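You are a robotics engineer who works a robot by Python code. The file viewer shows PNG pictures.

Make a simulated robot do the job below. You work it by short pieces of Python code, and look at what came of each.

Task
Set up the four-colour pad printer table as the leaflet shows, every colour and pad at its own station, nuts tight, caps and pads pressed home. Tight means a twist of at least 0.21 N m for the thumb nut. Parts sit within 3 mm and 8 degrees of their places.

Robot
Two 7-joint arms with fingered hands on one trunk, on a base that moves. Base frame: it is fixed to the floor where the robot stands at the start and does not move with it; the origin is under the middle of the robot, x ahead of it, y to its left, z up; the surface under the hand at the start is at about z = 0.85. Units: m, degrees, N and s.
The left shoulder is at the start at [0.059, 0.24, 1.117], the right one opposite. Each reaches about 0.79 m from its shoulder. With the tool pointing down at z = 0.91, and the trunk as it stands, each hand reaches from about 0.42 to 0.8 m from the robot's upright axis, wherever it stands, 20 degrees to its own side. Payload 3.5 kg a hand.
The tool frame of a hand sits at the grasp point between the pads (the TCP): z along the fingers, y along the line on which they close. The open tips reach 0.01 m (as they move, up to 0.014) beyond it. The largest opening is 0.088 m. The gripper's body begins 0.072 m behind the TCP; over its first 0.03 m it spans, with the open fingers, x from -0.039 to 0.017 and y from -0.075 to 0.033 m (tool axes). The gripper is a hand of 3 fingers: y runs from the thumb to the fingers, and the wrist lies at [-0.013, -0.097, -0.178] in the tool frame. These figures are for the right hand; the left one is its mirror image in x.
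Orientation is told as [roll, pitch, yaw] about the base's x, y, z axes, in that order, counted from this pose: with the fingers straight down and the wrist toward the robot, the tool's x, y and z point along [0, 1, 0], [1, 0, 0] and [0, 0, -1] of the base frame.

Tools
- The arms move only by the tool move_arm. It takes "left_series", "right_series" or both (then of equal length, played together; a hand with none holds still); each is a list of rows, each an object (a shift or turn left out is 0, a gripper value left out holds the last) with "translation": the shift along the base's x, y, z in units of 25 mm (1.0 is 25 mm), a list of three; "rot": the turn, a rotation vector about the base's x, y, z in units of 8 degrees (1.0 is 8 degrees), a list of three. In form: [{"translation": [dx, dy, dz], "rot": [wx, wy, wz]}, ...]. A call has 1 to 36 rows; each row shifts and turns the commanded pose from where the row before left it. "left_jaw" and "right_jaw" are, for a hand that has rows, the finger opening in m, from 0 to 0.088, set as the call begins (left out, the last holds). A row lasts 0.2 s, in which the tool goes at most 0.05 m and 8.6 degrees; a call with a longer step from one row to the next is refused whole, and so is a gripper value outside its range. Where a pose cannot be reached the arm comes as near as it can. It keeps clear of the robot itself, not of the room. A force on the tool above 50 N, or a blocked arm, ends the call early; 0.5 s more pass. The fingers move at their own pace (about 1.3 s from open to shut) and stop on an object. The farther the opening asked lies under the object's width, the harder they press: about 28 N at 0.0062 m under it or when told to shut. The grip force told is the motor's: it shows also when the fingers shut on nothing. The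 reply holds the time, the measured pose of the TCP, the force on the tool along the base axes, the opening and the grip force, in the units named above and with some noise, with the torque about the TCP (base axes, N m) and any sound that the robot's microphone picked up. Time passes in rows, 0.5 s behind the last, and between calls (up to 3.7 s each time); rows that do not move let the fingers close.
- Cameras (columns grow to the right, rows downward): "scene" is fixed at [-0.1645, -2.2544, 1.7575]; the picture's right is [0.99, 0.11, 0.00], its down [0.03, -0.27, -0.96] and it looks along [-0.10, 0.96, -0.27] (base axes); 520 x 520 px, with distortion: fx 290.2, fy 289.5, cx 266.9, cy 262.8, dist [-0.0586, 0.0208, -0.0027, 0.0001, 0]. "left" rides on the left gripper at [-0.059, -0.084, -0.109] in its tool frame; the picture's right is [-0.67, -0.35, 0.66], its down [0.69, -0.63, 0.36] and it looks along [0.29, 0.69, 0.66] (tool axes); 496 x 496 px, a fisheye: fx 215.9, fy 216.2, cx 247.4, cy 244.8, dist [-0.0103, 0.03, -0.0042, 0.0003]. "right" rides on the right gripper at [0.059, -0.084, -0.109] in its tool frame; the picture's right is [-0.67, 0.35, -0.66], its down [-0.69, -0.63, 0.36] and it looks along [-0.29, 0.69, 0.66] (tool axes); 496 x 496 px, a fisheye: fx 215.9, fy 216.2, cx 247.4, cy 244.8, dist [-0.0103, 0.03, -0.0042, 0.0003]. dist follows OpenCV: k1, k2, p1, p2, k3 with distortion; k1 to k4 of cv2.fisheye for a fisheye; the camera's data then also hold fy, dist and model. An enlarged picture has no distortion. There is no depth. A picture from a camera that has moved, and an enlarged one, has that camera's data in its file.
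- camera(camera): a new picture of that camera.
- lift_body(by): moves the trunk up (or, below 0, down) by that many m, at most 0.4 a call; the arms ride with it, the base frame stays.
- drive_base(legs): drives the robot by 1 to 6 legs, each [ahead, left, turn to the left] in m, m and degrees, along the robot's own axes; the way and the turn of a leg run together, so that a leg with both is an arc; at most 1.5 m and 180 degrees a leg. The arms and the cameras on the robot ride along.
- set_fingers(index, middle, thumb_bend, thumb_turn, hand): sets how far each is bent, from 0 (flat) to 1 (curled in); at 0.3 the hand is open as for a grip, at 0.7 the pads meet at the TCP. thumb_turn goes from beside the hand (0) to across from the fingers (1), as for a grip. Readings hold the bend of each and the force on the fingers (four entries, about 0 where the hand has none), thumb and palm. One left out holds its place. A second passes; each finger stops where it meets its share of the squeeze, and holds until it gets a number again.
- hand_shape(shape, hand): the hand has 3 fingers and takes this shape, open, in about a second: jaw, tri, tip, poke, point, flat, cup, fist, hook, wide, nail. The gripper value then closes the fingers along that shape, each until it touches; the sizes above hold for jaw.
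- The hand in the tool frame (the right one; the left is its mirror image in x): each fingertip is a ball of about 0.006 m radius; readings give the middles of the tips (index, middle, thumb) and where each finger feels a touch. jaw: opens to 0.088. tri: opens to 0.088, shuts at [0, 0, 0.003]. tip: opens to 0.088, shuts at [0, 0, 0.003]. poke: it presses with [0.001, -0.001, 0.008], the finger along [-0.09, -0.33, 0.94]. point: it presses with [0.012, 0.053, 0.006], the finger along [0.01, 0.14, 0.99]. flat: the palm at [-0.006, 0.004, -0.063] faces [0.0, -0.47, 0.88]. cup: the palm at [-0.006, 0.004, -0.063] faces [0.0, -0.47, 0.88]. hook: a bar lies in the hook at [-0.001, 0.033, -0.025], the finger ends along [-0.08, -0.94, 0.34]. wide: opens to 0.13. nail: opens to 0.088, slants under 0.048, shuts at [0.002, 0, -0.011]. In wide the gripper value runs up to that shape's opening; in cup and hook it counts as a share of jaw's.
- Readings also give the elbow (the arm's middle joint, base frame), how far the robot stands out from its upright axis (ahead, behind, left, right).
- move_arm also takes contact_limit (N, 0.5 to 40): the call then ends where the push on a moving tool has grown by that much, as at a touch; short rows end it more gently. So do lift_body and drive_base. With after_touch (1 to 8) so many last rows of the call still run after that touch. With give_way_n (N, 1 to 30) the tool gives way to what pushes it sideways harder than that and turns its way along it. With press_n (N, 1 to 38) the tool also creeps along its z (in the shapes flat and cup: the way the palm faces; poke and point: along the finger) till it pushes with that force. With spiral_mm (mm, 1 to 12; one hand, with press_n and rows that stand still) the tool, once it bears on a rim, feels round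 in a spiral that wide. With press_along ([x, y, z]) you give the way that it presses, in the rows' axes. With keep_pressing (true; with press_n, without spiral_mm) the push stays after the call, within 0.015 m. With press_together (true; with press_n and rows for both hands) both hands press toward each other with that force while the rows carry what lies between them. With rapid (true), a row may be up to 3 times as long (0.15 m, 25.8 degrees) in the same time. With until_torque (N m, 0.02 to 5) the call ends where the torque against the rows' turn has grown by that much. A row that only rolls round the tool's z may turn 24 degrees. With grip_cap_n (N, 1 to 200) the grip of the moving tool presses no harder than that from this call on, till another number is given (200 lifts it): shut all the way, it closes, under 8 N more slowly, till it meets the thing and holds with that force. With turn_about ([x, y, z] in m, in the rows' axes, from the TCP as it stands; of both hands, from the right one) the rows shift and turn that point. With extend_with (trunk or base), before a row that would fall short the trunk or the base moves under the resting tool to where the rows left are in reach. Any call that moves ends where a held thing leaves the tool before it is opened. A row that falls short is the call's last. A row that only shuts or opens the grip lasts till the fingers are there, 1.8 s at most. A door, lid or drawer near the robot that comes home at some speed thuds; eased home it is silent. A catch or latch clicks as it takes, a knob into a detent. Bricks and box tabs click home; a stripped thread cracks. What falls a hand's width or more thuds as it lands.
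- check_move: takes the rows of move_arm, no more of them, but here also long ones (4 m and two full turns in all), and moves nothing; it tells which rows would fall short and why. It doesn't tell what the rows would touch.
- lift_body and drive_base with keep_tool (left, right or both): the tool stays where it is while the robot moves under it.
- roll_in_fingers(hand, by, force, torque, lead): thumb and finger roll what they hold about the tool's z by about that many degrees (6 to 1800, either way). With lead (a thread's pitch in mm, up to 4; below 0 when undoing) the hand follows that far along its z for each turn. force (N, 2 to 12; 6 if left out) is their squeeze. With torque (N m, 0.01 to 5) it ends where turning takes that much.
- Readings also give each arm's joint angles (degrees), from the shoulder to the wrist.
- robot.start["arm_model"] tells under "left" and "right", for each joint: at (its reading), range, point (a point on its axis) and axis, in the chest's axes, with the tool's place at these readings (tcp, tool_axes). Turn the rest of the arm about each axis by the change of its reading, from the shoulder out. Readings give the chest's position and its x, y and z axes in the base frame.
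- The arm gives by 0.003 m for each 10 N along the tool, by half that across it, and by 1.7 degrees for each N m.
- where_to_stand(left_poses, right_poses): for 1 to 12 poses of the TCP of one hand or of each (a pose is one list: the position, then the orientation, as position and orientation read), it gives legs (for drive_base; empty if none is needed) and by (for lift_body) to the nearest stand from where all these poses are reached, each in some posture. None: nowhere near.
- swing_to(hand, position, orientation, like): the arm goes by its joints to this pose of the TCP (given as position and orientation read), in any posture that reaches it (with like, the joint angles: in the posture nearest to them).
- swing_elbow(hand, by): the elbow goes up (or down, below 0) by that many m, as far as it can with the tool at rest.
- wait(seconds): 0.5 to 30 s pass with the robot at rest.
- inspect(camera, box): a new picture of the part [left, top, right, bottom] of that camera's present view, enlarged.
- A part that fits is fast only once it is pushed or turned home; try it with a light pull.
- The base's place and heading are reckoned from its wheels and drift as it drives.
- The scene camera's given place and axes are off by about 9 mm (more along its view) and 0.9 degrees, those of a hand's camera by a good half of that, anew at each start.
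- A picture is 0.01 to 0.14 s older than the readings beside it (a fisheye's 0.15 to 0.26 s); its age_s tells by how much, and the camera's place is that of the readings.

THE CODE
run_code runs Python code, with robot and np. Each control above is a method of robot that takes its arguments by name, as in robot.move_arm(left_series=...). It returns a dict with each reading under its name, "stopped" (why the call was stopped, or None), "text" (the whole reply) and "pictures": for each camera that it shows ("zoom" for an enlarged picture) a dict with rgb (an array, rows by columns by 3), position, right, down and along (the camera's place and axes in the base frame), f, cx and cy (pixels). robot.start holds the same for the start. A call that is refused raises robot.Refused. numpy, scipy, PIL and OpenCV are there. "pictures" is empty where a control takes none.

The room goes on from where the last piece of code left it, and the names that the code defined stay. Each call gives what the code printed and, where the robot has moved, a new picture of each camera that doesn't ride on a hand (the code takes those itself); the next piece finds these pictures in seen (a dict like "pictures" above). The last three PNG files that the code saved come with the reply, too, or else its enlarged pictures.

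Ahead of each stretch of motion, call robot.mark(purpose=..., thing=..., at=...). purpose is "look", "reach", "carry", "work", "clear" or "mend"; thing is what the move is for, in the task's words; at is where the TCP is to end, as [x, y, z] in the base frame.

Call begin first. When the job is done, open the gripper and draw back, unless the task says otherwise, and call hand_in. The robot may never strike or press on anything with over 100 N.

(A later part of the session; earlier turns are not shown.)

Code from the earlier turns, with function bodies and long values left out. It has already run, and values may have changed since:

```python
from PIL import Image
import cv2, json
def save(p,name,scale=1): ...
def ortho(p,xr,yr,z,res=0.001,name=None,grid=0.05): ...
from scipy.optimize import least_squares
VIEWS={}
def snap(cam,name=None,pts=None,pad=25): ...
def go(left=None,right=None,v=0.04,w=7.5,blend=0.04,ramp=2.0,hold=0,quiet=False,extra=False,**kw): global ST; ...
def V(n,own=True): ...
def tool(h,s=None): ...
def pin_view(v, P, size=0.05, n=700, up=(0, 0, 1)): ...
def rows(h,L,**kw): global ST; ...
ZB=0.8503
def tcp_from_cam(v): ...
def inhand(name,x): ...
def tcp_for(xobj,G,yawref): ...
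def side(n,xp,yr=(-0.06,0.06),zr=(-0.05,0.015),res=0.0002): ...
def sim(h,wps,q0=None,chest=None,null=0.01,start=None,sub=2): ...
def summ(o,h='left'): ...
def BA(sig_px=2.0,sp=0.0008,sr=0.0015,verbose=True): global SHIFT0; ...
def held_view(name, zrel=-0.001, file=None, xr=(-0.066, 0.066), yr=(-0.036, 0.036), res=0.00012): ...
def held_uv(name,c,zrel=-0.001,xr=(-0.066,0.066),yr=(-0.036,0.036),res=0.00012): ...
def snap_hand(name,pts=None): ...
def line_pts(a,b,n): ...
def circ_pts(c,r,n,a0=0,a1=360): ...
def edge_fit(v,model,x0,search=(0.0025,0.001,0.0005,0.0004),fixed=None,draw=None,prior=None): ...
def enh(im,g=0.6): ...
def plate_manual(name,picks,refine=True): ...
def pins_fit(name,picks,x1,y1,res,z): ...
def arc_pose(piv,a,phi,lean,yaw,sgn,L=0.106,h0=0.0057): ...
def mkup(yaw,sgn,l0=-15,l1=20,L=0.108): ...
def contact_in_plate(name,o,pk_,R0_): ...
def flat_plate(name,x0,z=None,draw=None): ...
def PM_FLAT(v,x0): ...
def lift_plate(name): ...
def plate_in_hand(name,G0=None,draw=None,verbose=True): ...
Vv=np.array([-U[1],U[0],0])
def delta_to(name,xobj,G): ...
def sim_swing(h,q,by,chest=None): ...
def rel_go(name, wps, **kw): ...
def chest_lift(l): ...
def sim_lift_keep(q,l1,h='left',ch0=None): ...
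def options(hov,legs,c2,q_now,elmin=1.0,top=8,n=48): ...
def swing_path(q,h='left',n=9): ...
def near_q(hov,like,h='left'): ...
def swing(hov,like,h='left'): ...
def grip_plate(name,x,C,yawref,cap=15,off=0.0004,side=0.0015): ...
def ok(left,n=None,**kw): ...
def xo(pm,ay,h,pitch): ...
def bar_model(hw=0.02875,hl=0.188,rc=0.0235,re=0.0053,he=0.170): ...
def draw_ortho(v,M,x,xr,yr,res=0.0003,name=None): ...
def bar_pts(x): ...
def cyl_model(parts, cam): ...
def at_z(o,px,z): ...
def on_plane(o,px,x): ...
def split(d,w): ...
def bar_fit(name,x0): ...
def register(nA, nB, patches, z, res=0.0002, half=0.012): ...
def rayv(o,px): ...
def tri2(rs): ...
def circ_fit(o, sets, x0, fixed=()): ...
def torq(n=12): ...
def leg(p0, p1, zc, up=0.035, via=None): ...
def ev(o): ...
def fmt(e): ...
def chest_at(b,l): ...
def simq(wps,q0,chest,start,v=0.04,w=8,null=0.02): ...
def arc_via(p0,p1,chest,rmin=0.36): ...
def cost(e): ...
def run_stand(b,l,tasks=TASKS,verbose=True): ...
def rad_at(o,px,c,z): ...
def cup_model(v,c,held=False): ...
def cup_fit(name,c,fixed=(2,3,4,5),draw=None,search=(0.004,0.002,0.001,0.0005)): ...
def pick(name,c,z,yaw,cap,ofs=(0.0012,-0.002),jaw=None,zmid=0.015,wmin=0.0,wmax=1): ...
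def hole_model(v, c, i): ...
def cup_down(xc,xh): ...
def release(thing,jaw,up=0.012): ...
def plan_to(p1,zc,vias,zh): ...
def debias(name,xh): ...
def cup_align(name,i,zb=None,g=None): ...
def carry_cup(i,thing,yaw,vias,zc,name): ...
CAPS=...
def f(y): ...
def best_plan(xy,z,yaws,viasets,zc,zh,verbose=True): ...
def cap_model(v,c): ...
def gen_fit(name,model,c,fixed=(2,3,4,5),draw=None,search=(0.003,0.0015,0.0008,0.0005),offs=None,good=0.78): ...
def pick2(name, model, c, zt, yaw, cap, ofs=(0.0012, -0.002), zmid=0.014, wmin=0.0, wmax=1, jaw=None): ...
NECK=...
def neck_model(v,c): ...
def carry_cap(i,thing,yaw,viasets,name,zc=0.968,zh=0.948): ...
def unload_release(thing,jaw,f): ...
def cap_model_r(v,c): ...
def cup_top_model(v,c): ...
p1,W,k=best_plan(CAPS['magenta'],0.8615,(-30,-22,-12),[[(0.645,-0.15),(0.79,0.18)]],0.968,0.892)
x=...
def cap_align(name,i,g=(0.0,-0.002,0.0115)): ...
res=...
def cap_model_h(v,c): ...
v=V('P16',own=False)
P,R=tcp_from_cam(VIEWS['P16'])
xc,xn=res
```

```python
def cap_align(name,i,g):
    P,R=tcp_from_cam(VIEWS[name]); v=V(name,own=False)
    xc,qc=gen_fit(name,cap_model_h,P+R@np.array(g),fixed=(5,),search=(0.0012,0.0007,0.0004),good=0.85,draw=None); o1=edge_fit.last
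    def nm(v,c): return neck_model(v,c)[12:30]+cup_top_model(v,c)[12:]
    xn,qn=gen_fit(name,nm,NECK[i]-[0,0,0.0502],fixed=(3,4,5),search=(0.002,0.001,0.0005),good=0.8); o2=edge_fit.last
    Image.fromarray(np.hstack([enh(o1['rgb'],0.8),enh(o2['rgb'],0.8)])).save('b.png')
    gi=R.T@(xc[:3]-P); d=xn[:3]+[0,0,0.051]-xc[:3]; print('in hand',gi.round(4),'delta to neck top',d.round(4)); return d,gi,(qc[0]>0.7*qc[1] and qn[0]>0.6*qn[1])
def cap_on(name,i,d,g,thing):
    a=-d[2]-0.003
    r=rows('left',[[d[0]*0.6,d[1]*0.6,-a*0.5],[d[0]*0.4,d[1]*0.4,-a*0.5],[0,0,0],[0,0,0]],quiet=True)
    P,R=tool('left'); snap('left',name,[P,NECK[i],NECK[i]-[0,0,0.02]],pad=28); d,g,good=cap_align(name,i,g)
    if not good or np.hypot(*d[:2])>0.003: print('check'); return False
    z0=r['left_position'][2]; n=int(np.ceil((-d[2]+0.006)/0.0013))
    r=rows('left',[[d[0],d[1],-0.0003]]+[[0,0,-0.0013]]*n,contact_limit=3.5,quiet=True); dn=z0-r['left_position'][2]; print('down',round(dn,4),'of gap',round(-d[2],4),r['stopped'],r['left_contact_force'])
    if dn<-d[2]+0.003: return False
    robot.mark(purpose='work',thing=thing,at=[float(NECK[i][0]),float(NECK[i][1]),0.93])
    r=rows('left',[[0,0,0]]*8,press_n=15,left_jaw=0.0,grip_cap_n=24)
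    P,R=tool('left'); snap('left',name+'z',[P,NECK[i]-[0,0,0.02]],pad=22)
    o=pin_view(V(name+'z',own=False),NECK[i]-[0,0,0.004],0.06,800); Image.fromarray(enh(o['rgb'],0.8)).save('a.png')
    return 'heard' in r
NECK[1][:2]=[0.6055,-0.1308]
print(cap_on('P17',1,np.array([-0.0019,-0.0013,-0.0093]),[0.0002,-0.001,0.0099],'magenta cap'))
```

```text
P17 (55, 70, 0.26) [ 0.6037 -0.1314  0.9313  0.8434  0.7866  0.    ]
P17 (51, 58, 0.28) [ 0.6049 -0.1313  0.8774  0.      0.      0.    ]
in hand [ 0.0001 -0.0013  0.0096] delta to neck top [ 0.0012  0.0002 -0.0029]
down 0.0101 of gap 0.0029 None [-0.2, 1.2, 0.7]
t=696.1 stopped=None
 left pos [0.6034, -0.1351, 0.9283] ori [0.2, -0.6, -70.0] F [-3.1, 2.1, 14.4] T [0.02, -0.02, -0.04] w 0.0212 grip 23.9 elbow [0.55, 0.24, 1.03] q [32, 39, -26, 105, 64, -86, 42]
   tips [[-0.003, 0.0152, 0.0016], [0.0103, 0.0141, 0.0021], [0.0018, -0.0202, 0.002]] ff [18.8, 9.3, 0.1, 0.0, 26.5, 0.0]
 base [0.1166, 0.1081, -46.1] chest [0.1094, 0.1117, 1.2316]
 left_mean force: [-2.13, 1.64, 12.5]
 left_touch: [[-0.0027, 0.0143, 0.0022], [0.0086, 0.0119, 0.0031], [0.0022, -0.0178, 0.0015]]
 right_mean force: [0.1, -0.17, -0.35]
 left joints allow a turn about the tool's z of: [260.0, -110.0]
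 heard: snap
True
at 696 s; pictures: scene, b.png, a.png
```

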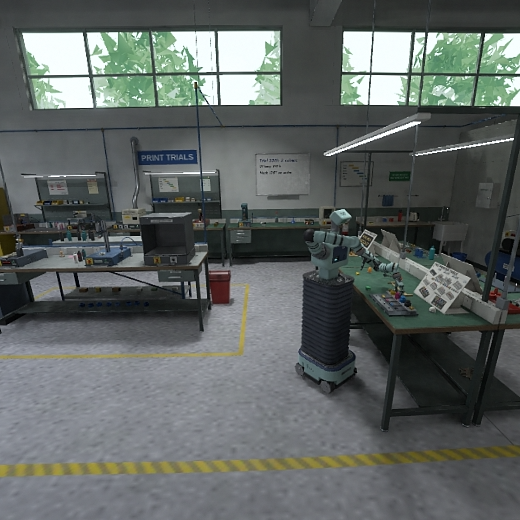

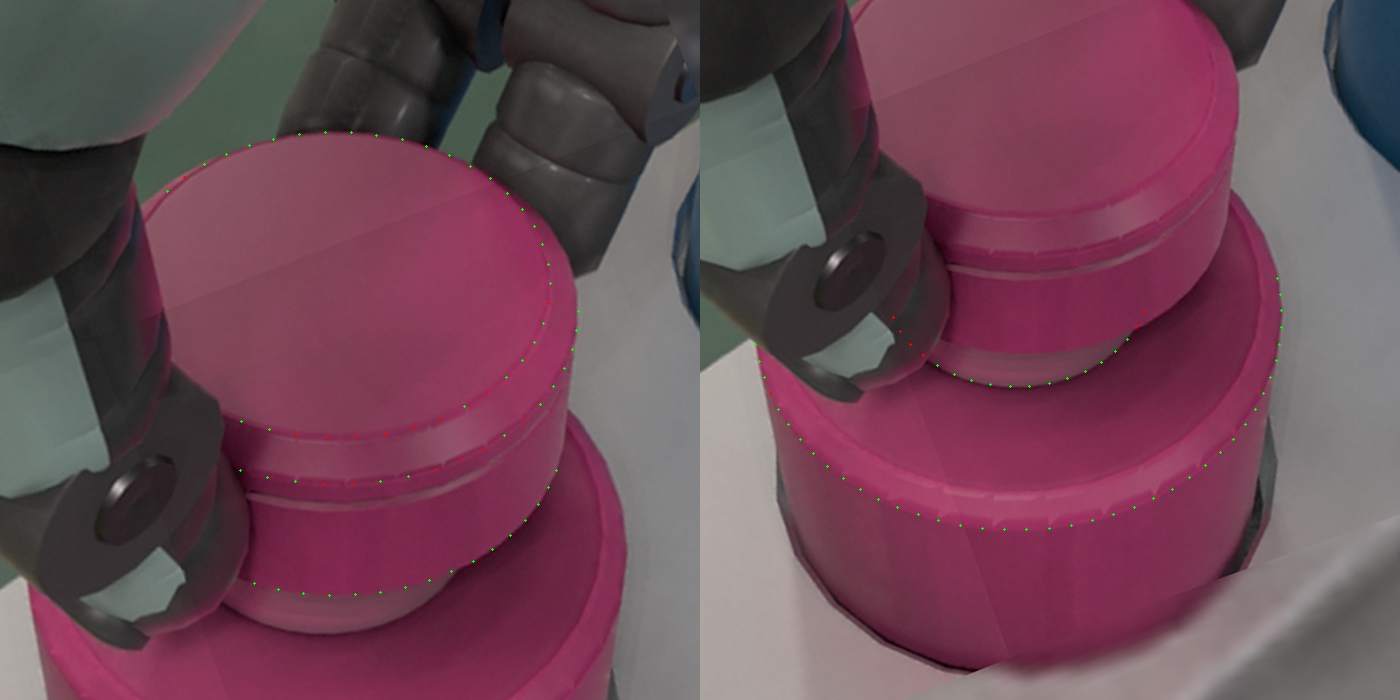

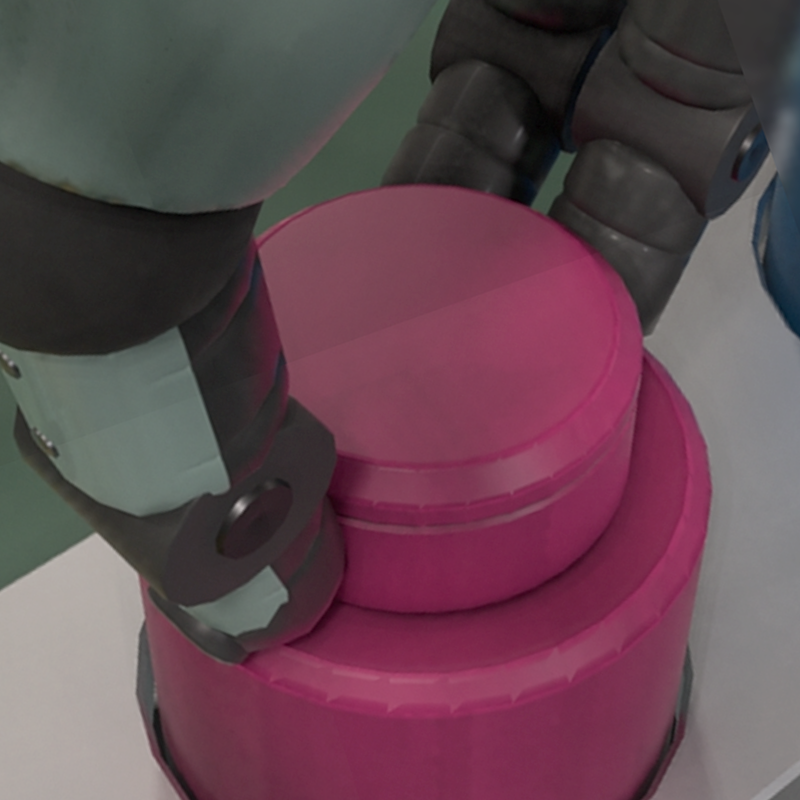

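```python
unload_release('magenta cap',0.05,15)
p1,W,k=best_plan(CAPS['yellow'],0.8615,(-110,-85,-60),[[(0.615,-0.03),(0.635,0.30)]],0.968,0.892)
if k:
    robot.mark(purpose='reach',thing='yellow cap',at=p1[:3].tolist())
    go(W,v=0.042,blend=0.06,hold=2,left_jaw=0.052)
    v=snap('left','P18',[CAPS['yellow'],[0.575,0.635,0.855],[0.575,0.635,0.9]],pad=25); save(v,'b.png',0.3)
    x,q=gen_fit('P18',cap_model,[*CAPS['yellow'][:2],ZB],draw='c.png')
```

```text
unloaded [-1.9, 3.3, 0.8]
-110 m   1 err 0.000 ez 1.045 dq  5 trav  624 q [ -52.   32.   56.   78.  141. -133.  -84.] E [0.25 0.53 1.1 ]
-85 m   1 err 0.000 ez 1.045 dq  5 trav  608 q [ -53.   26.   61.   80.  137. -120.  -74.] E [0.22 0.51 1.09]
-60 m   1 err 0.000 ez 1.045 dq  5 trav  582 q [ -54.   18.   64.   86.  130. -104.  -63.] E [0.19 0.49 1.09]
chosen [  0.45077465   0.5760353    0.8615       0.           0.         -60.        ] (True, 'every row is in reach')
t=704.5 stopped=None
 left pos [0.4484, 0.5762, 0.8938] ori [-0.2, 0.1, -60.2] F [0.3, 0.2, -0.5] T [-0.01, -0.01, -0.01] w 0.0517 grip 0.1 elbow [0.19, 0.48, 1.07] q [-50, 16, 75, 91, 132, -119, -51]
 base [0.1167, 0.1081, -46.1] chest [0.1109, 0.1131, 1.2318]
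 left_mean force: [-0.21, -0.16, -0.24]
 right_mean force: [-0.01, 0.17, -0.05]
 left joints allow a turn about the tool's z of: [170.0, -80.0]
P18 (65, 80, 0.48) [0.4505 0.5748 0.8503 0.     0.     0.    ]
at 705 s; pictures: scene, b.png, c.png
```

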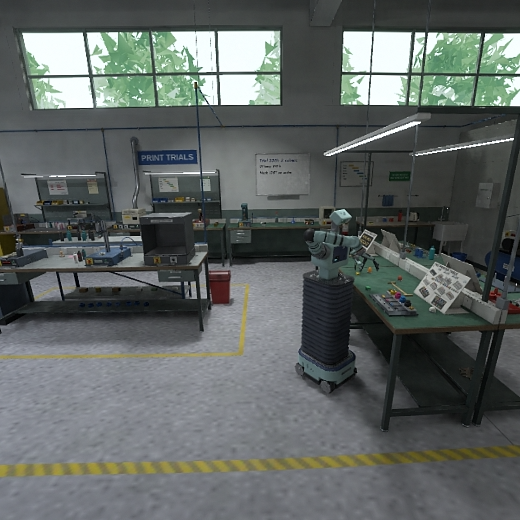

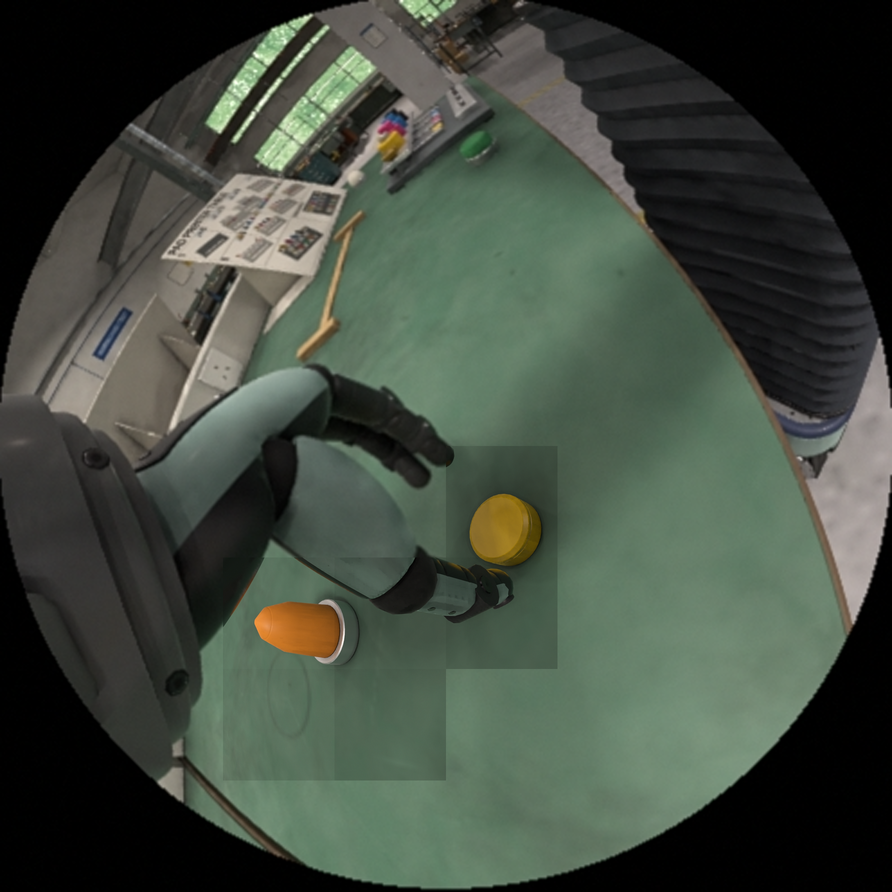

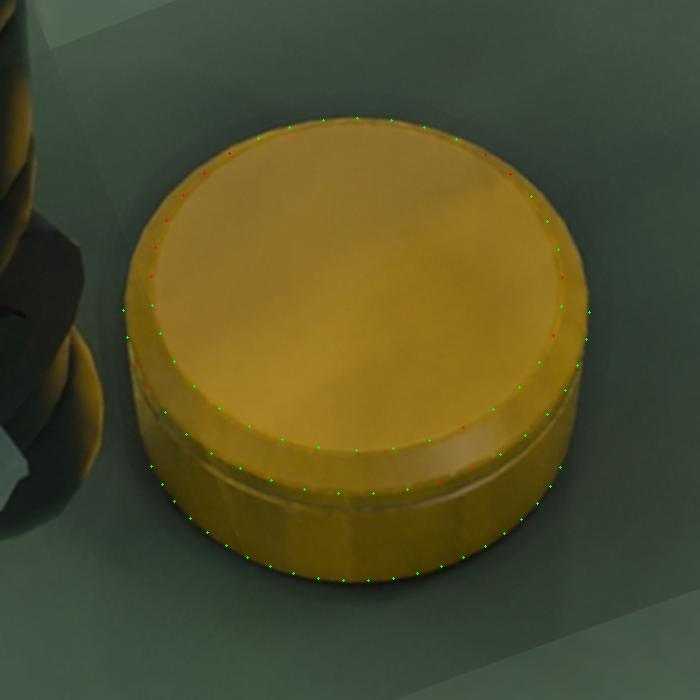

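```python
if pick2('P18',cap_model,x,0.012,-60,8,ofs=(-0.0002,-0.002),wmin=0.015,wmax=0.034):
    if carry_cap(0,'yellow cap',-85,[[(0.635,0.33),(0.61,0.05)]],'P19',zc=0.966):
        d,g,good=cap_align('P19',0,[0.0002,-0.0013,0.0105]); print(good)
        if good and np.hypot(*d[:2])<0.006 and np.abs(g[0])<0.004: print(cap_on('P20',0,d,g,'yellow cap'))
```

```text
P18b (67, 80, 0.37) [0.4501 0.5756 0.8508 0.     0.     0.    ]
trim [-0.0011 -0.0005 -0.0015]
t=708.2 stopped=None
 left pos [0.4528, 0.5737, 0.8617] ori [-0.3, 0.0, -59.7] F [-0.7, 0.7, 0.8] T [-0.04, 0.01, -0.04] w 0.0248 grip 6.8 elbow [0.2, 0.48, 1.05] q [-46, 15, 74, 88, 128, -118, -54]
   tips [[-0.0046, 0.0189, 0.003], [0.0099, 0.0153, 0.0035], [-0.0001, -0.0201, 0.0024]] ff [4.7, 2.2, 0.0, 0.1, 6.6, 0.0]
 base [0.1167, 0.1081, -46.1] chest [0.1109, 0.1131, 1.2318]
 left_mean force: [0.31, 0.15, 0.25]
 left_touch: [[-0.0039, 0.0139, 0.003], [0.007, 0.0114, 0.0023], [-0.0017, -0.0167, 0.0025]]
 right_mean force: [0.03, -0.02, -0.15]
 left joints allow a turn about the tool's z of: [170.0, -70.0]
-85 m  10 err 0.000 ez 0.993 dq  4 trav  436 q [ 18.  33.  -6. 112.  78. -99.  18.] E [0.5  0.28 0.99]
chosen [  0.59417812  -0.05787955   0.93         0.           0.         -85.        ] (True, 'every row is in reach')
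t=713.3 stopped=None
 left pos [0.595, -0.0589, 0.9498] ori [0.2, 0.1, -85.1] F [0.7, 0.0, -0.3] T [-0.01, 0.04, -0.02] w 0.0242 grip 8.1 elbow [0.51, 0.28, 1.0] q [19, 35, -6, 115, 81, -102, 22]
   tips [[-0.006, 0.0184, 0.0024], [0.0099, 0.0153, 0.0035], [-0.0001, -0.0201, 0.0024]] ff [6.2, 1.9, 0.0, 0.0, 7.9, 0.1]
 base [0.1167, 0.1081, -46.1] chest [0.1123, 0.1102, 1.2331]
 left_mean force: [0.34, 0.3, 0.14]
 left_touch: [[-0.0051, 0.0157, 0.0025], [0.0077, 0.0122, 0.003], [-0.0004, -0.0176, 0.0027]]
 right_mean force: [0.11, -0.08, -0.27]
 left joints allow a turn about the tool's z of: [260.0, -110.0]
P19 (66, 70, 0.25) [ 0.5926 -0.0575  0.9377 -0.0865 -0.4259  0.    ]
P19 (57, 58, 0.13) [ 0.5931 -0.0566  0.877   0.      0.      0.    ]
in hand [-0.0015 -0.0009  0.0112] delta to neck top [ 0.0005  0.0009 -0.0097]
True
P20 (68, 70, 0.24) [ 0.5923 -0.0553  0.9307 -0.0415 -0.4129  0.    ]
P20 (52, 58, 0.2) [ 0.5937 -0.055   0.8777  0.      0.      0.    ]
in hand [-0.0015 -0.001   0.0112] delta to neck top [ 0.0014  0.0002 -0.002 ]
down 0.0099 of gap 0.002 None [-0.1, 0.1, -0.2]
t=719.0 stopped=None
 left pos [0.5944, -0.0583, 0.9291] ori [0.6, -0.2, -85.3] F [1.6, 1.7, 14.6] T [-0.02, 0.0, -0.05] w 0.0215 grip 23.9 elbow [0.49, 0.28, 0.99] q [17, 33, -6, 114, 78, -99, 17]
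   tips [[-0.0036, 0.017, 0.0027], [0.0084, 0.0139, 0.0019], [0.0009, -0.0203, 0.0017]] ff [17.4, 10.4, 0.1, 0.0, 25.5, 0.0]
 base [0.1167, 0.1081, -46.1] chest [0.1113, 0.1123, 1.2313]
 left_mean force: [0.66, 1.85, 12.98]
 left_touch: [[-0.0035, 0.0135, 0.003], [0.0058, 0.0113, 0.0055], [0.0, -0.0171, 0.0022]]
 right_mean force: [0.16, -0.01, 0.16]
 left joints allow a turn about the tool's z of: [260.0, -100.0]
 heard: snap
True
at 719 s; pictures: scene, c.png, b.png, a.png
```

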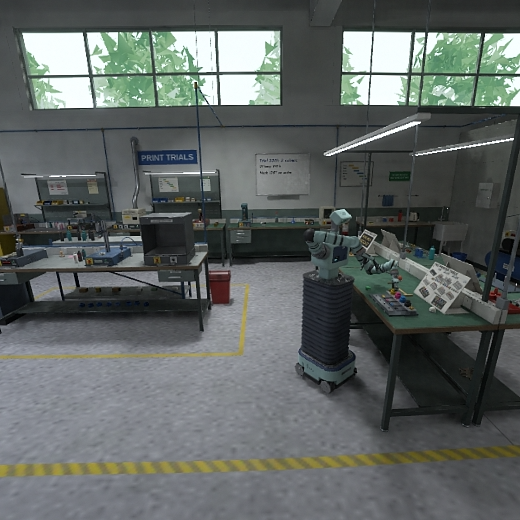

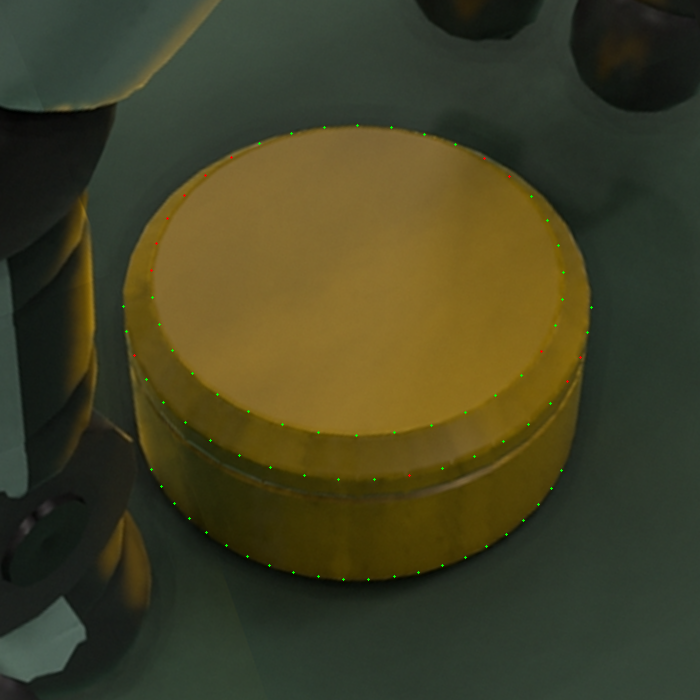

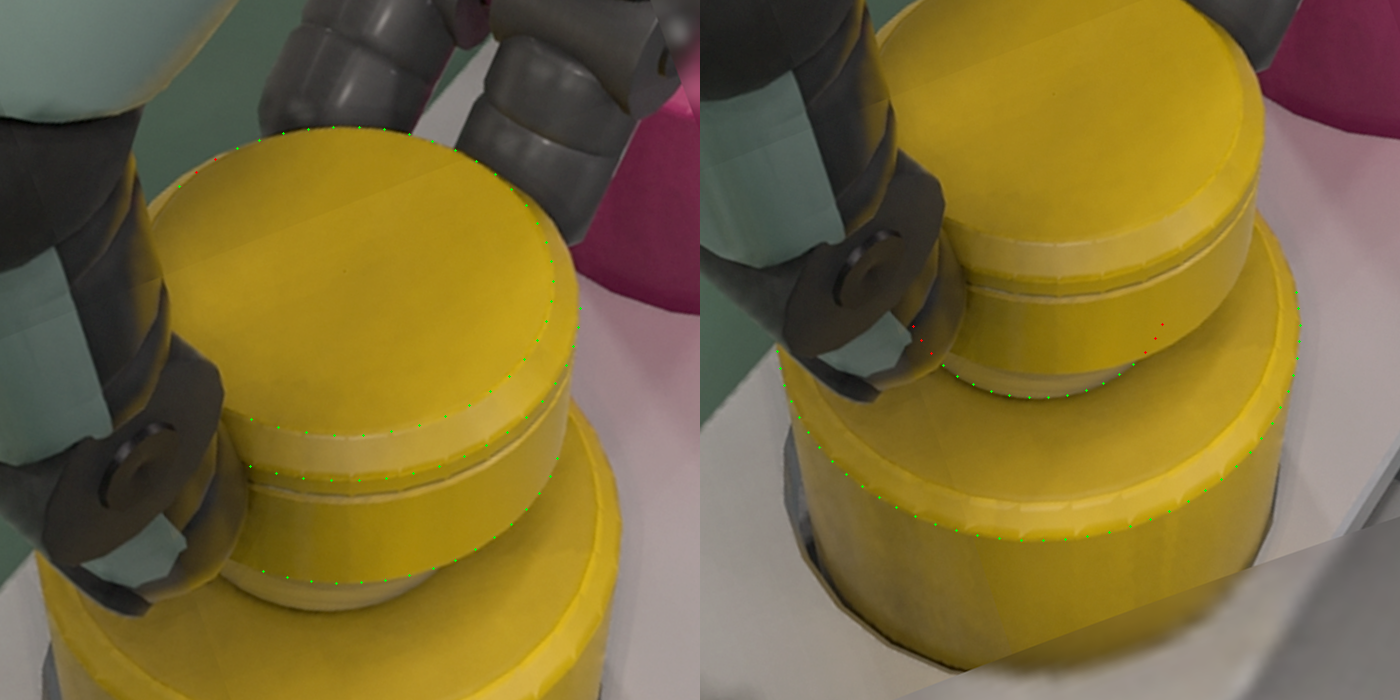

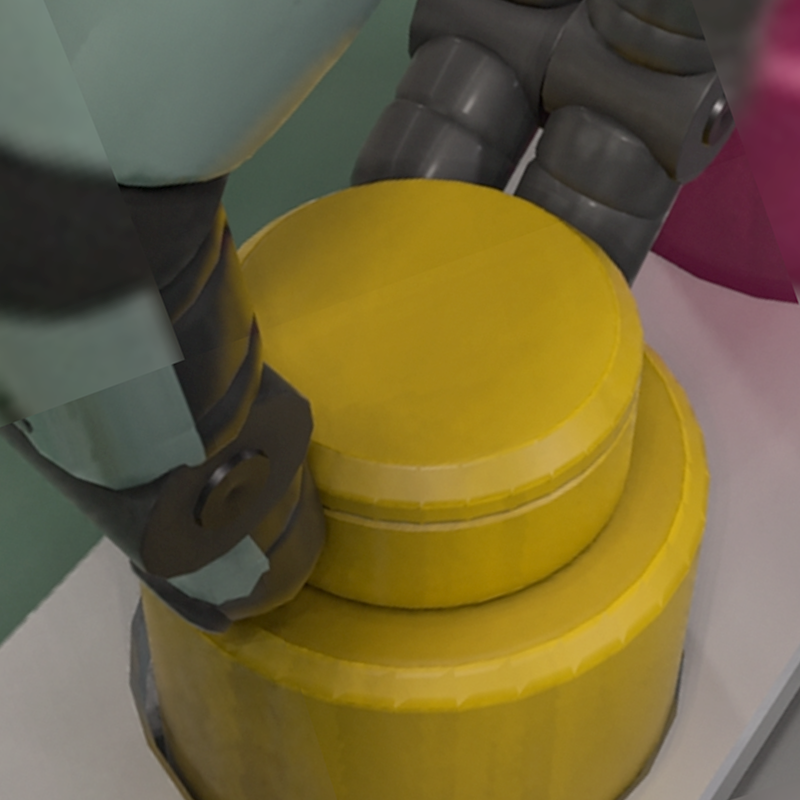

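```python
PADS={'white':np.array([0.80,-0.28,0.87]),'red':np.array([0.80,0.41,0.87]),'green':np.array([0.447,0.14,0.865]),'orange':np.array([0.575,0.635,0.88])}
for k,p in PADS.items():
    L=[]
    for n,v in VIEWS.items():
        if v['cam']!='left': continue
        d=p-v['position']; dd=np.linalg.norm(d); ang=np.degrees(np.arccos(d@v['along']/dd))
        if ang<60: L.append((round(dd,2),n))
    print(k,sorted(L)[:14])
oP=[pin_view(V(n,own=False),PADS[k],0.09,600) for n,k in (('P18','orange'),('R17','white'),('R10','red'))]
Image.fromarray(np.hstack([enh(o['rgb'],0.8) for o in oP])).save('a.png')
oQ=[pin_view(V(n,own=False),p,s,600) for n,p,s in (('C3',PADS['green'],0.09),('K13',[0.486,-0.2978,0.883],0.04),('C1',[0.459,-0.071,0.883],0.04))]
Image.fromarray(np.hstack([enh(o['rgb'],0.8) for o in oQ])).save('b.png')
```

```text
white [(np.float64(0.23), 'N0'), (np.float64(0.25), 'K12'), (np.float64(0.26), 'K11'), (np.float64(0.29), 'N7'), (np.float64(0.29), 'N9'), (np.float64(0.29), 'R12'), (np.float64(0.3), 'K9'), (np.float64(0.3), 'N11'), (np.float64(0.3), 'R17'), (np.float64(0.31), 'C5'), (np.float64(0.31), 'C6'), (np.float64(0.31), 'K14'), (np.float64(0.31), 'K15'), (np.float64(0.31), 'N4')]
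red [(np.float64(0.19), 'K1'), (np.float64(0.22), 'K0'), (np.float64(0.3), 'L3'), (np.float64(0.3), 'L5'), (np.float64(0.3), 'L6'), (np.float64(0.31), 'L4'), (np.float64(0.35), 'L2'), (np.float64(0.36), 'F4'), (np.float64(0.37), 'R11'), (np.float64(0.38), 'R10'), (np.float64(0.39), 'C7'), (np.float64(0.4), 'P5b'), (np.float64(0.41), 'P5'), (np.float64(0.5), 'L1')]
green [(np.float64(0.13), 'M5'), (np.float64(0.15), 'M4'), (np.float64(0.19), 'Y1'), (np.float64(0.2), 'Y0'), (np.float64(0.22), 'N20'), (np.float64(0.23), 'F1'), (np.float64(0.23), 'M0'), (np.float64(0.24), 'M1'), (np.float64(0.24), 'M2'), (np.float64(0.24), 'M3'), (np.float64(0.25), 'F0'), (np.float64(0.25), 'L8'), (np.float64(0.25), 'L9'), (np.float64(0.27), 'L7')]
orange [(np.float64(0.16), 'C7'), (np.float64(0.24), 'P18b'), (np.float64(0.25), 'P18'), (np.float64(0.29), 'C12'), (np.float64(0.52), 'L0'), (np.float64(0.56), 'F4'), (np.float64(0.56), 'L8'), (np.float64(0.56), 'L9'), (np.float64(0.56), 'M0'), (np.float64(0.56), 'M1'), (np.float64(0.56), 'M2'), (np.float64(0.56), 'M3'), (np.float64(0.72), 'N17')]
at 719 s; pictures: a.png, b.png
```

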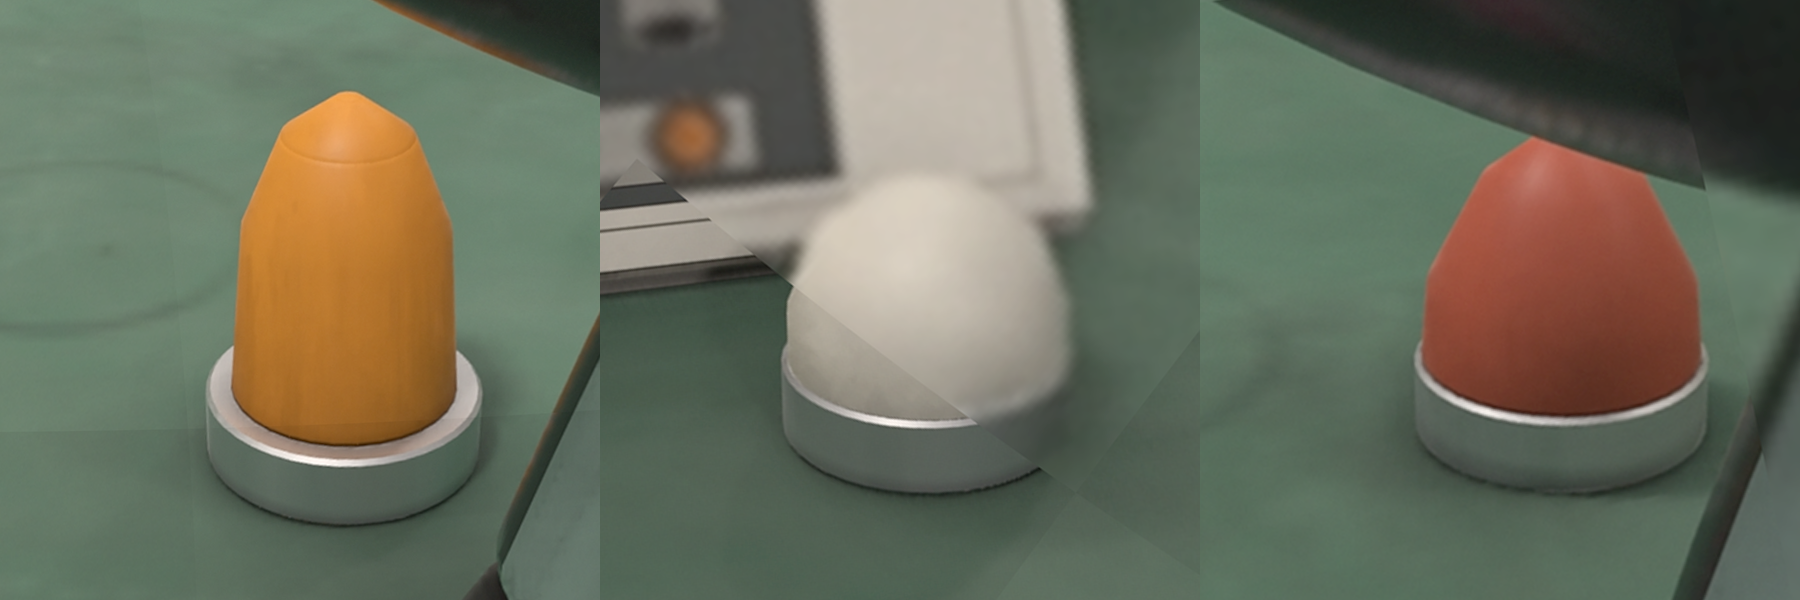

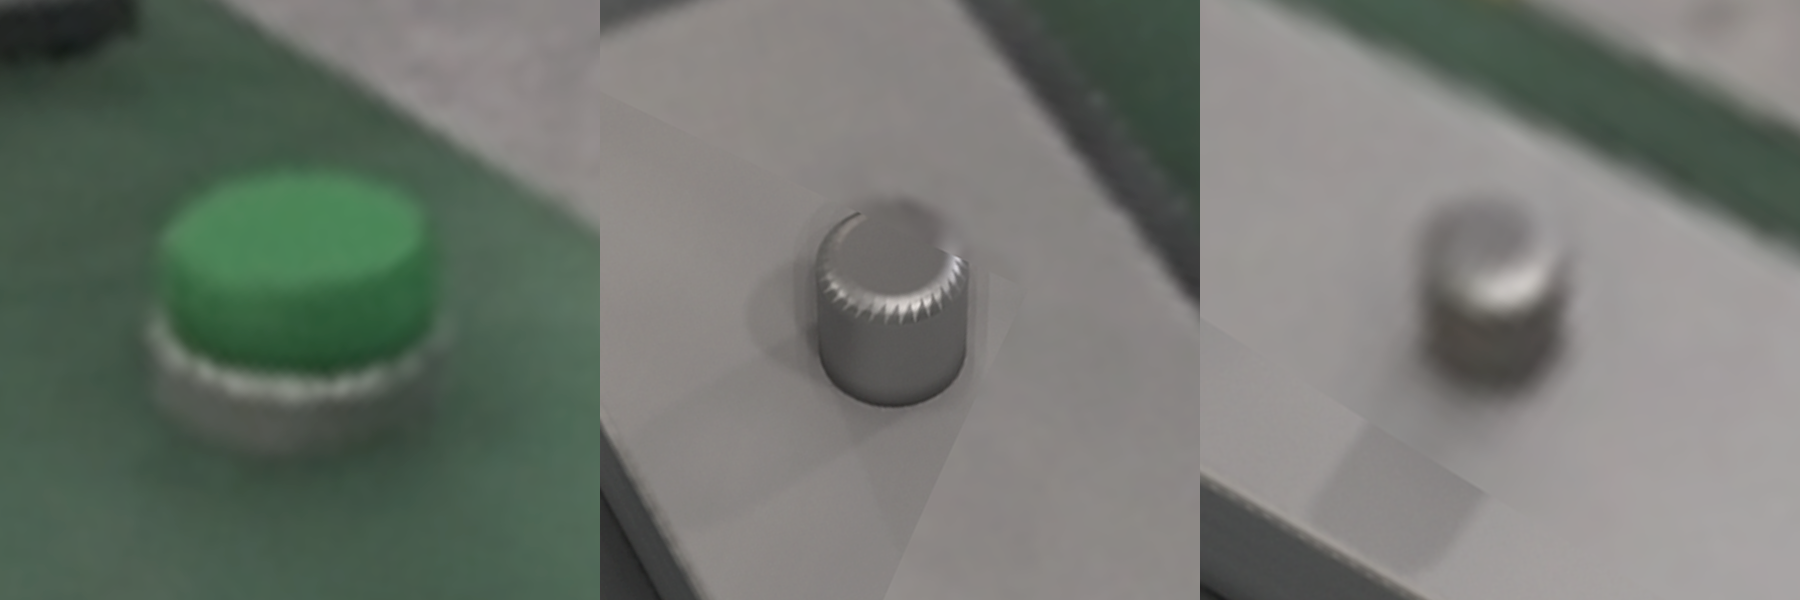

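```python
oc=oP[0]
sets={'bot':[(345,525),(260,505),(430,505)],'top':[(207,395),(482,395),(345,466)],'rub':[(232,388),(457,388),(345,445)]}
def f(y):
    c=y[:2]; return np.array([rad_at(oc,p,c,ZB)-y[2] for p in sets['bot']]+[rad_at(oc,p,c,y[3])-y[2] for p in sets['top']]+[rad_at(oc,p,c,y[3]+0.0008)-y[4] for p in sets['rub']])*1e3
s=least_squares(f,[0.575,0.635,0.022,0.861,0.018],x_scale=0.001); print('orange',s.x.round(4),s.fun.round(2))
PADS['orange'][:2]=s.x[:2]
def height(o,px,c):
    p,d=rayv(o,px); t=((np.array(c[:2])-p[:2])@d[:2])/(d[:2]@d[:2]); return p[2]+t*d[2]-ZB
print('h',height(oc,(349,92),s.x),height(oc,(347,222),s.x))
for k,o,b in (('white',oP[1],(328,493)),('red',oP[2],(362,493)),('green',oQ[0],(300,455))):
    q=at_z(o,b,ZB); u=q[:2]-o['position'][:2]; u/=np.linalg.norm(u); PADS[k][:2]=q[:2]+u*0.022; print(k,PADS[k].round(4))
print('white h',height(oP[1],(328,172),PADS['white']),'red',height(oP[2],(362,128),PADS['red']),'green',height(oQ[0],(298,228),PADS['green']))
ims=[ortho(V(n,own=False),(0.42,0.53),(-0.36,-0.01),0.879,res=0.00025,grid=0.02) for n in ('C8','C4','K13')]
Image.fromarray(np.vstack([enh(i,0.9) for i in ims])).save('a.png')
```

```text
orange [0.5813 0.6284 0.0218 0.8609 0.0178] [ 0.39 -0.19 -0.31 -0.02  0.02  0.12  0.03  0.08 -0.11]
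h 0.060715786463406585 0.03975446290743778
white [ 0.798  -0.2842  0.87  ]
red [0.8077 0.4038 0.87  ]
green [0.4463 0.1387 0.865 ]
white h 0.04079668278797777 red 0.04799504279893285 green 0.025917557419740223
at 719 s; pictures: a.png
```

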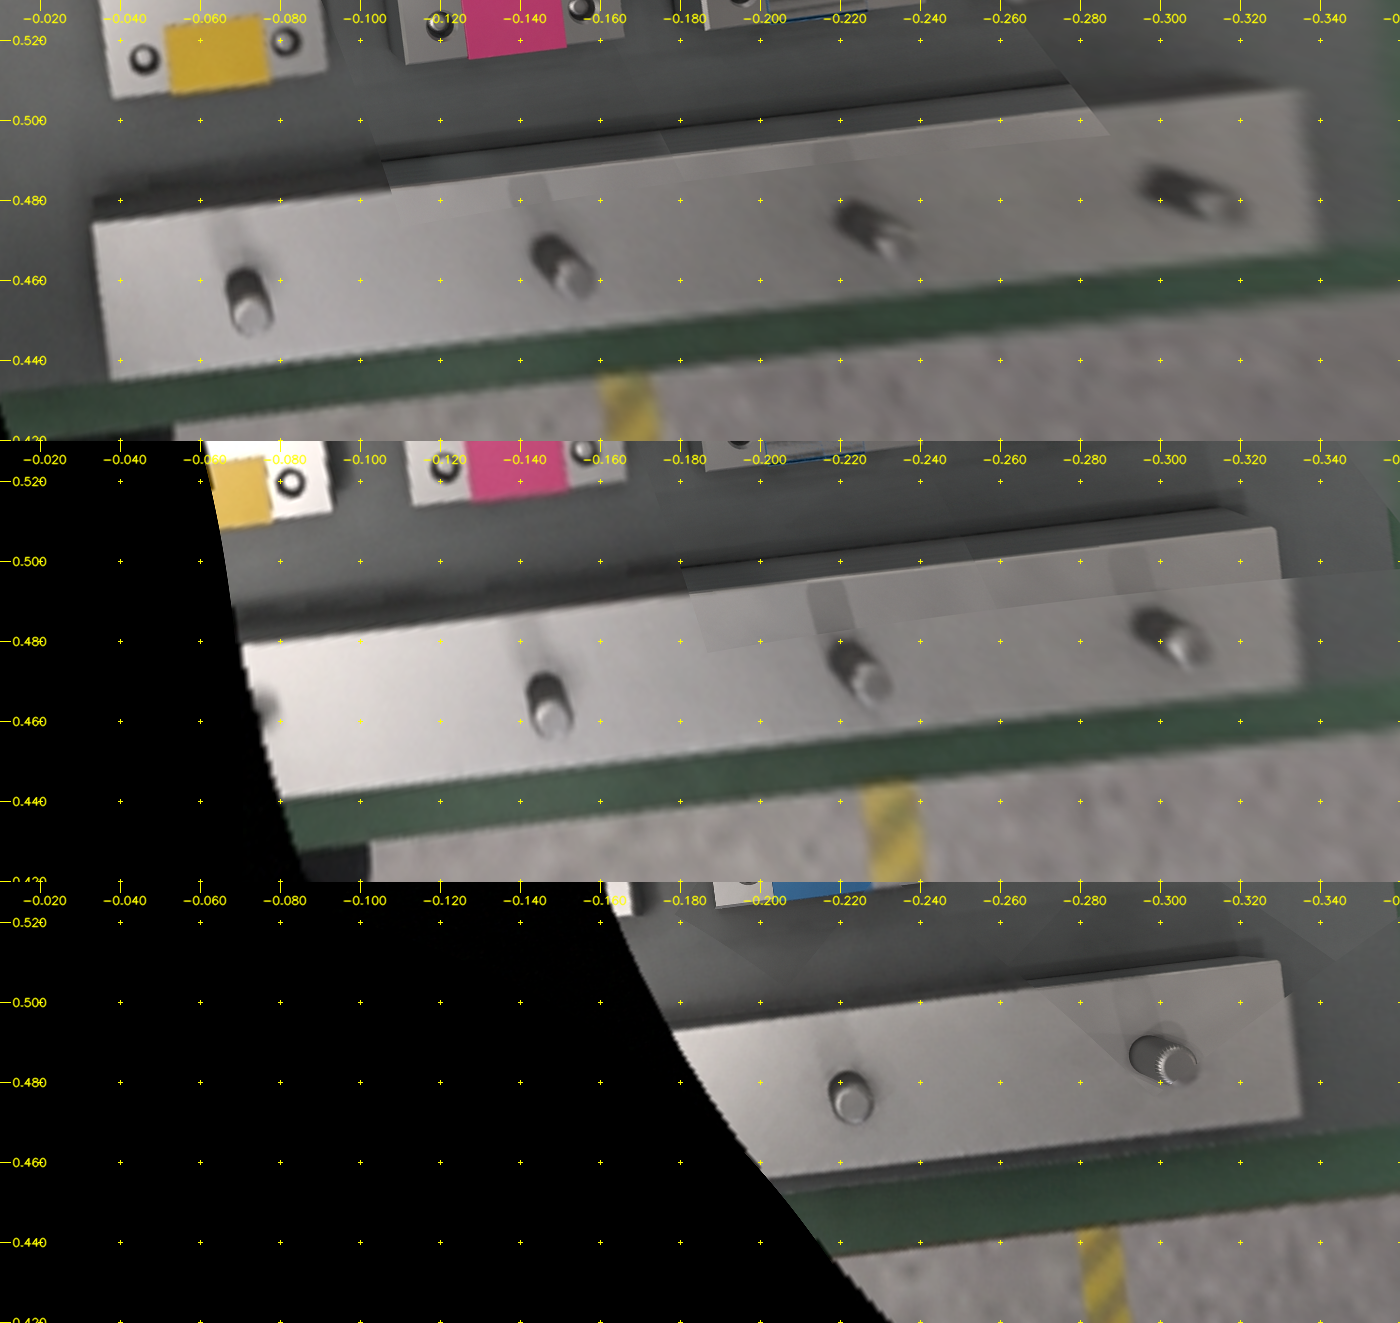

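```python
unload_release('yellow cap',0.05,15)
PEG=[np.array([0.4862,-0.2977,0.879])+Vv*0.076*(3-i) for i in range(4)]; print(PEG)
def pad_model(v,c):
    az=np.arctan2(v['position'][1]-c[1],v['position'][0]-c[0])
    return cyl_model([(0.0219,0,-65,65,30),(0.0219,0.0103,-80,80,32)],az)
p1,W,k=best_plan(PADS['green'],0.869,(-180,-160,-140,-120),[[(0.555,0.05)]],0.962,0.902)
if k:
    robot.mark(purpose='reach',thing='green pad',at=p1[:3].tolist())
    go(W,v=0.035,blend=0.04,hold=2,left_jaw=0.064)
    v=snap('left','D0',[PADS['green'],PEG[0]],pad=28); save(v,'b.png',0.3)
    x,q=gen_fit('D0',pad_model,[*PADS['green'][:2],ZB],draw='c.png')
```

```text
unloaded [1.8, 0.6, 1.1]
[array([ 0.45991527, -0.07122017,  0.879     ]), array([ 0.46867685, -0.14671345,  0.879     ]), array([ 0.47743842, -0.22220672,  0.879     ]), array([ 0.4862, -0.2977,  0.879 ])]
-180 m  13 err 0.000 ez 1.003 dq  4 trav  267 q [  -3.   47.  -13.  125.  130. -131.  -46.] E [0.47 0.4  1.02]
-160 m  10 err 0.000 ez 1.003 dq  4 trav  249 q [ -11.   43.   -4.  127.  121. -123.  -40.] E [0.43 0.42 1.01]
-140 m   6 err 0.000 ez 1.003 dq  4 trav  234 q [ -18.   37.    3.  131.  111. -114.  -34.] E [0.38 0.44 1.  ]
-120 m   1 err 0.000 ez 0.998 dq  4 trav  222 q [ -25.   31.    7.  135.   99. -105.  -27.] E [0.34 0.44 1.  ]
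chosen [   0.44630573    0.13870117    0.869         0.            0.         -180.        ] (True, 'every row is in reach')
t=725.6 stopped=None
 left pos [0.4501, 0.1404, 0.8992] ori [-0.4, -0.1, -179.8] F [-0.1, -0.2, -0.5] T [0.04, -0.02, 0.01] w 0.0638 grip 0.1 elbow [0.48, 0.41, 1.04] q [-2, 51, -11, 129, 136, -132, -40]
 base [0.1167, 0.1081, -46.1] chest [0.1117, 0.1114, 1.2336]
 left_mean force: [0.07, 0.17, -0.12]
 right_mean force: [0.23, 0.04, -0.1]
 left joints allow a turn about the tool's z of: [120.0, -70.0]
D0 (59, 62, 0.51) [0.447  0.141  0.8503 0.     0.     0.    ]
at 726 s; pictures: scene, b.png, c.png
```

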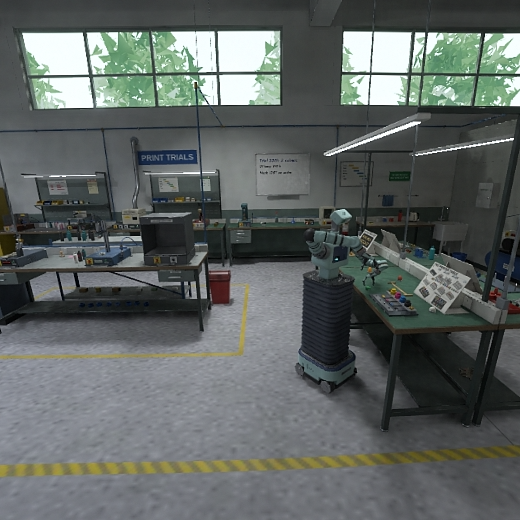

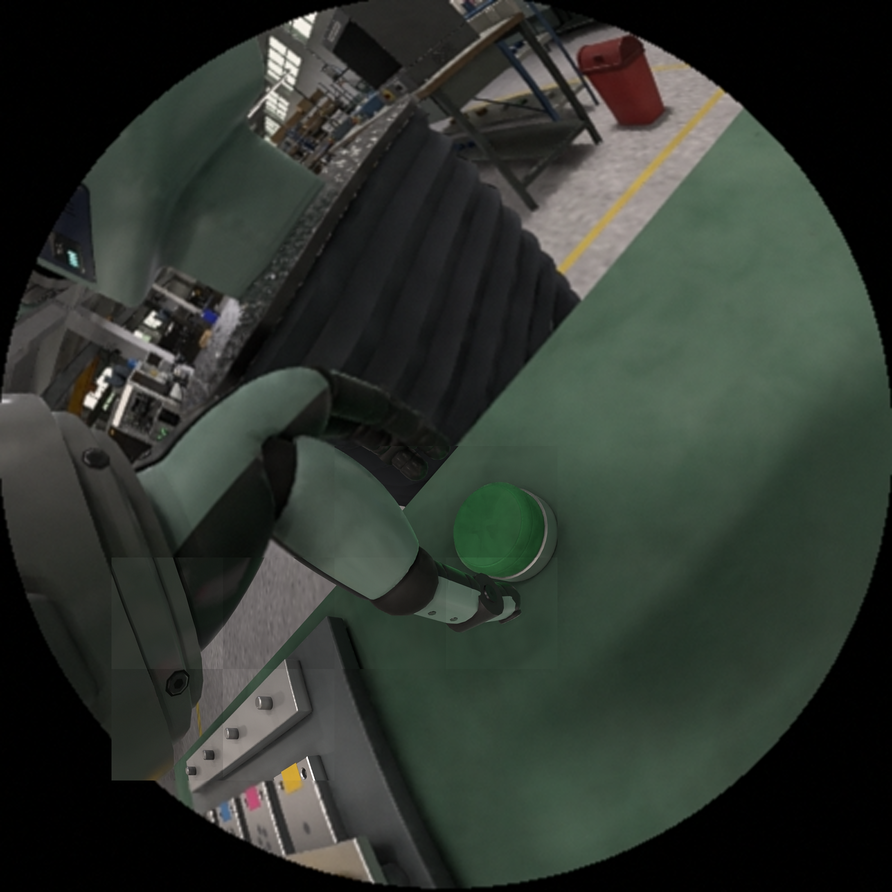

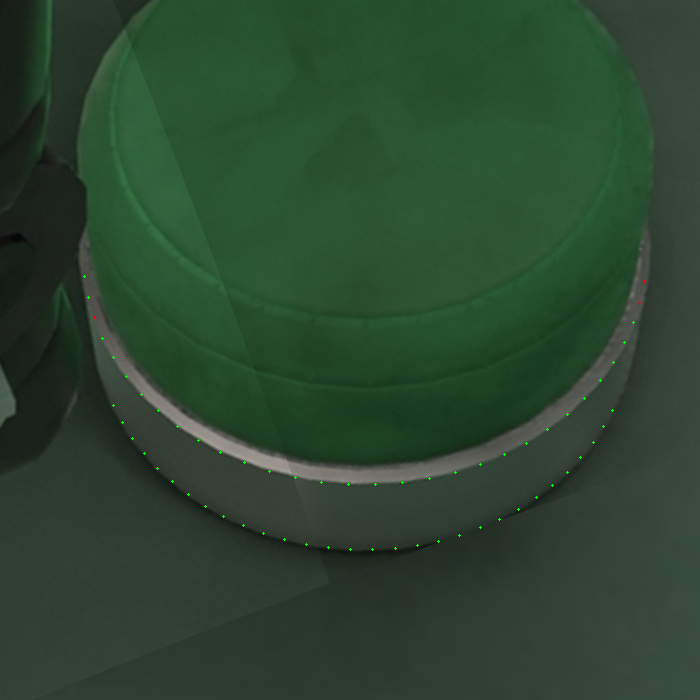

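```python
v=V('D0',own=False)
o=pin_view(v,np.array([0.447,0.141,0.86]),0.10,800); Image.fromarray(enh(o['rgb'],0.8)).save('a.png')
Image.fromarray(cv2.resize(v['rgb'],(992,992),interpolation=cv2.INTER_AREA)).save('b.png')
```

```text
at 726 s; pictures: a.png, b.png
```

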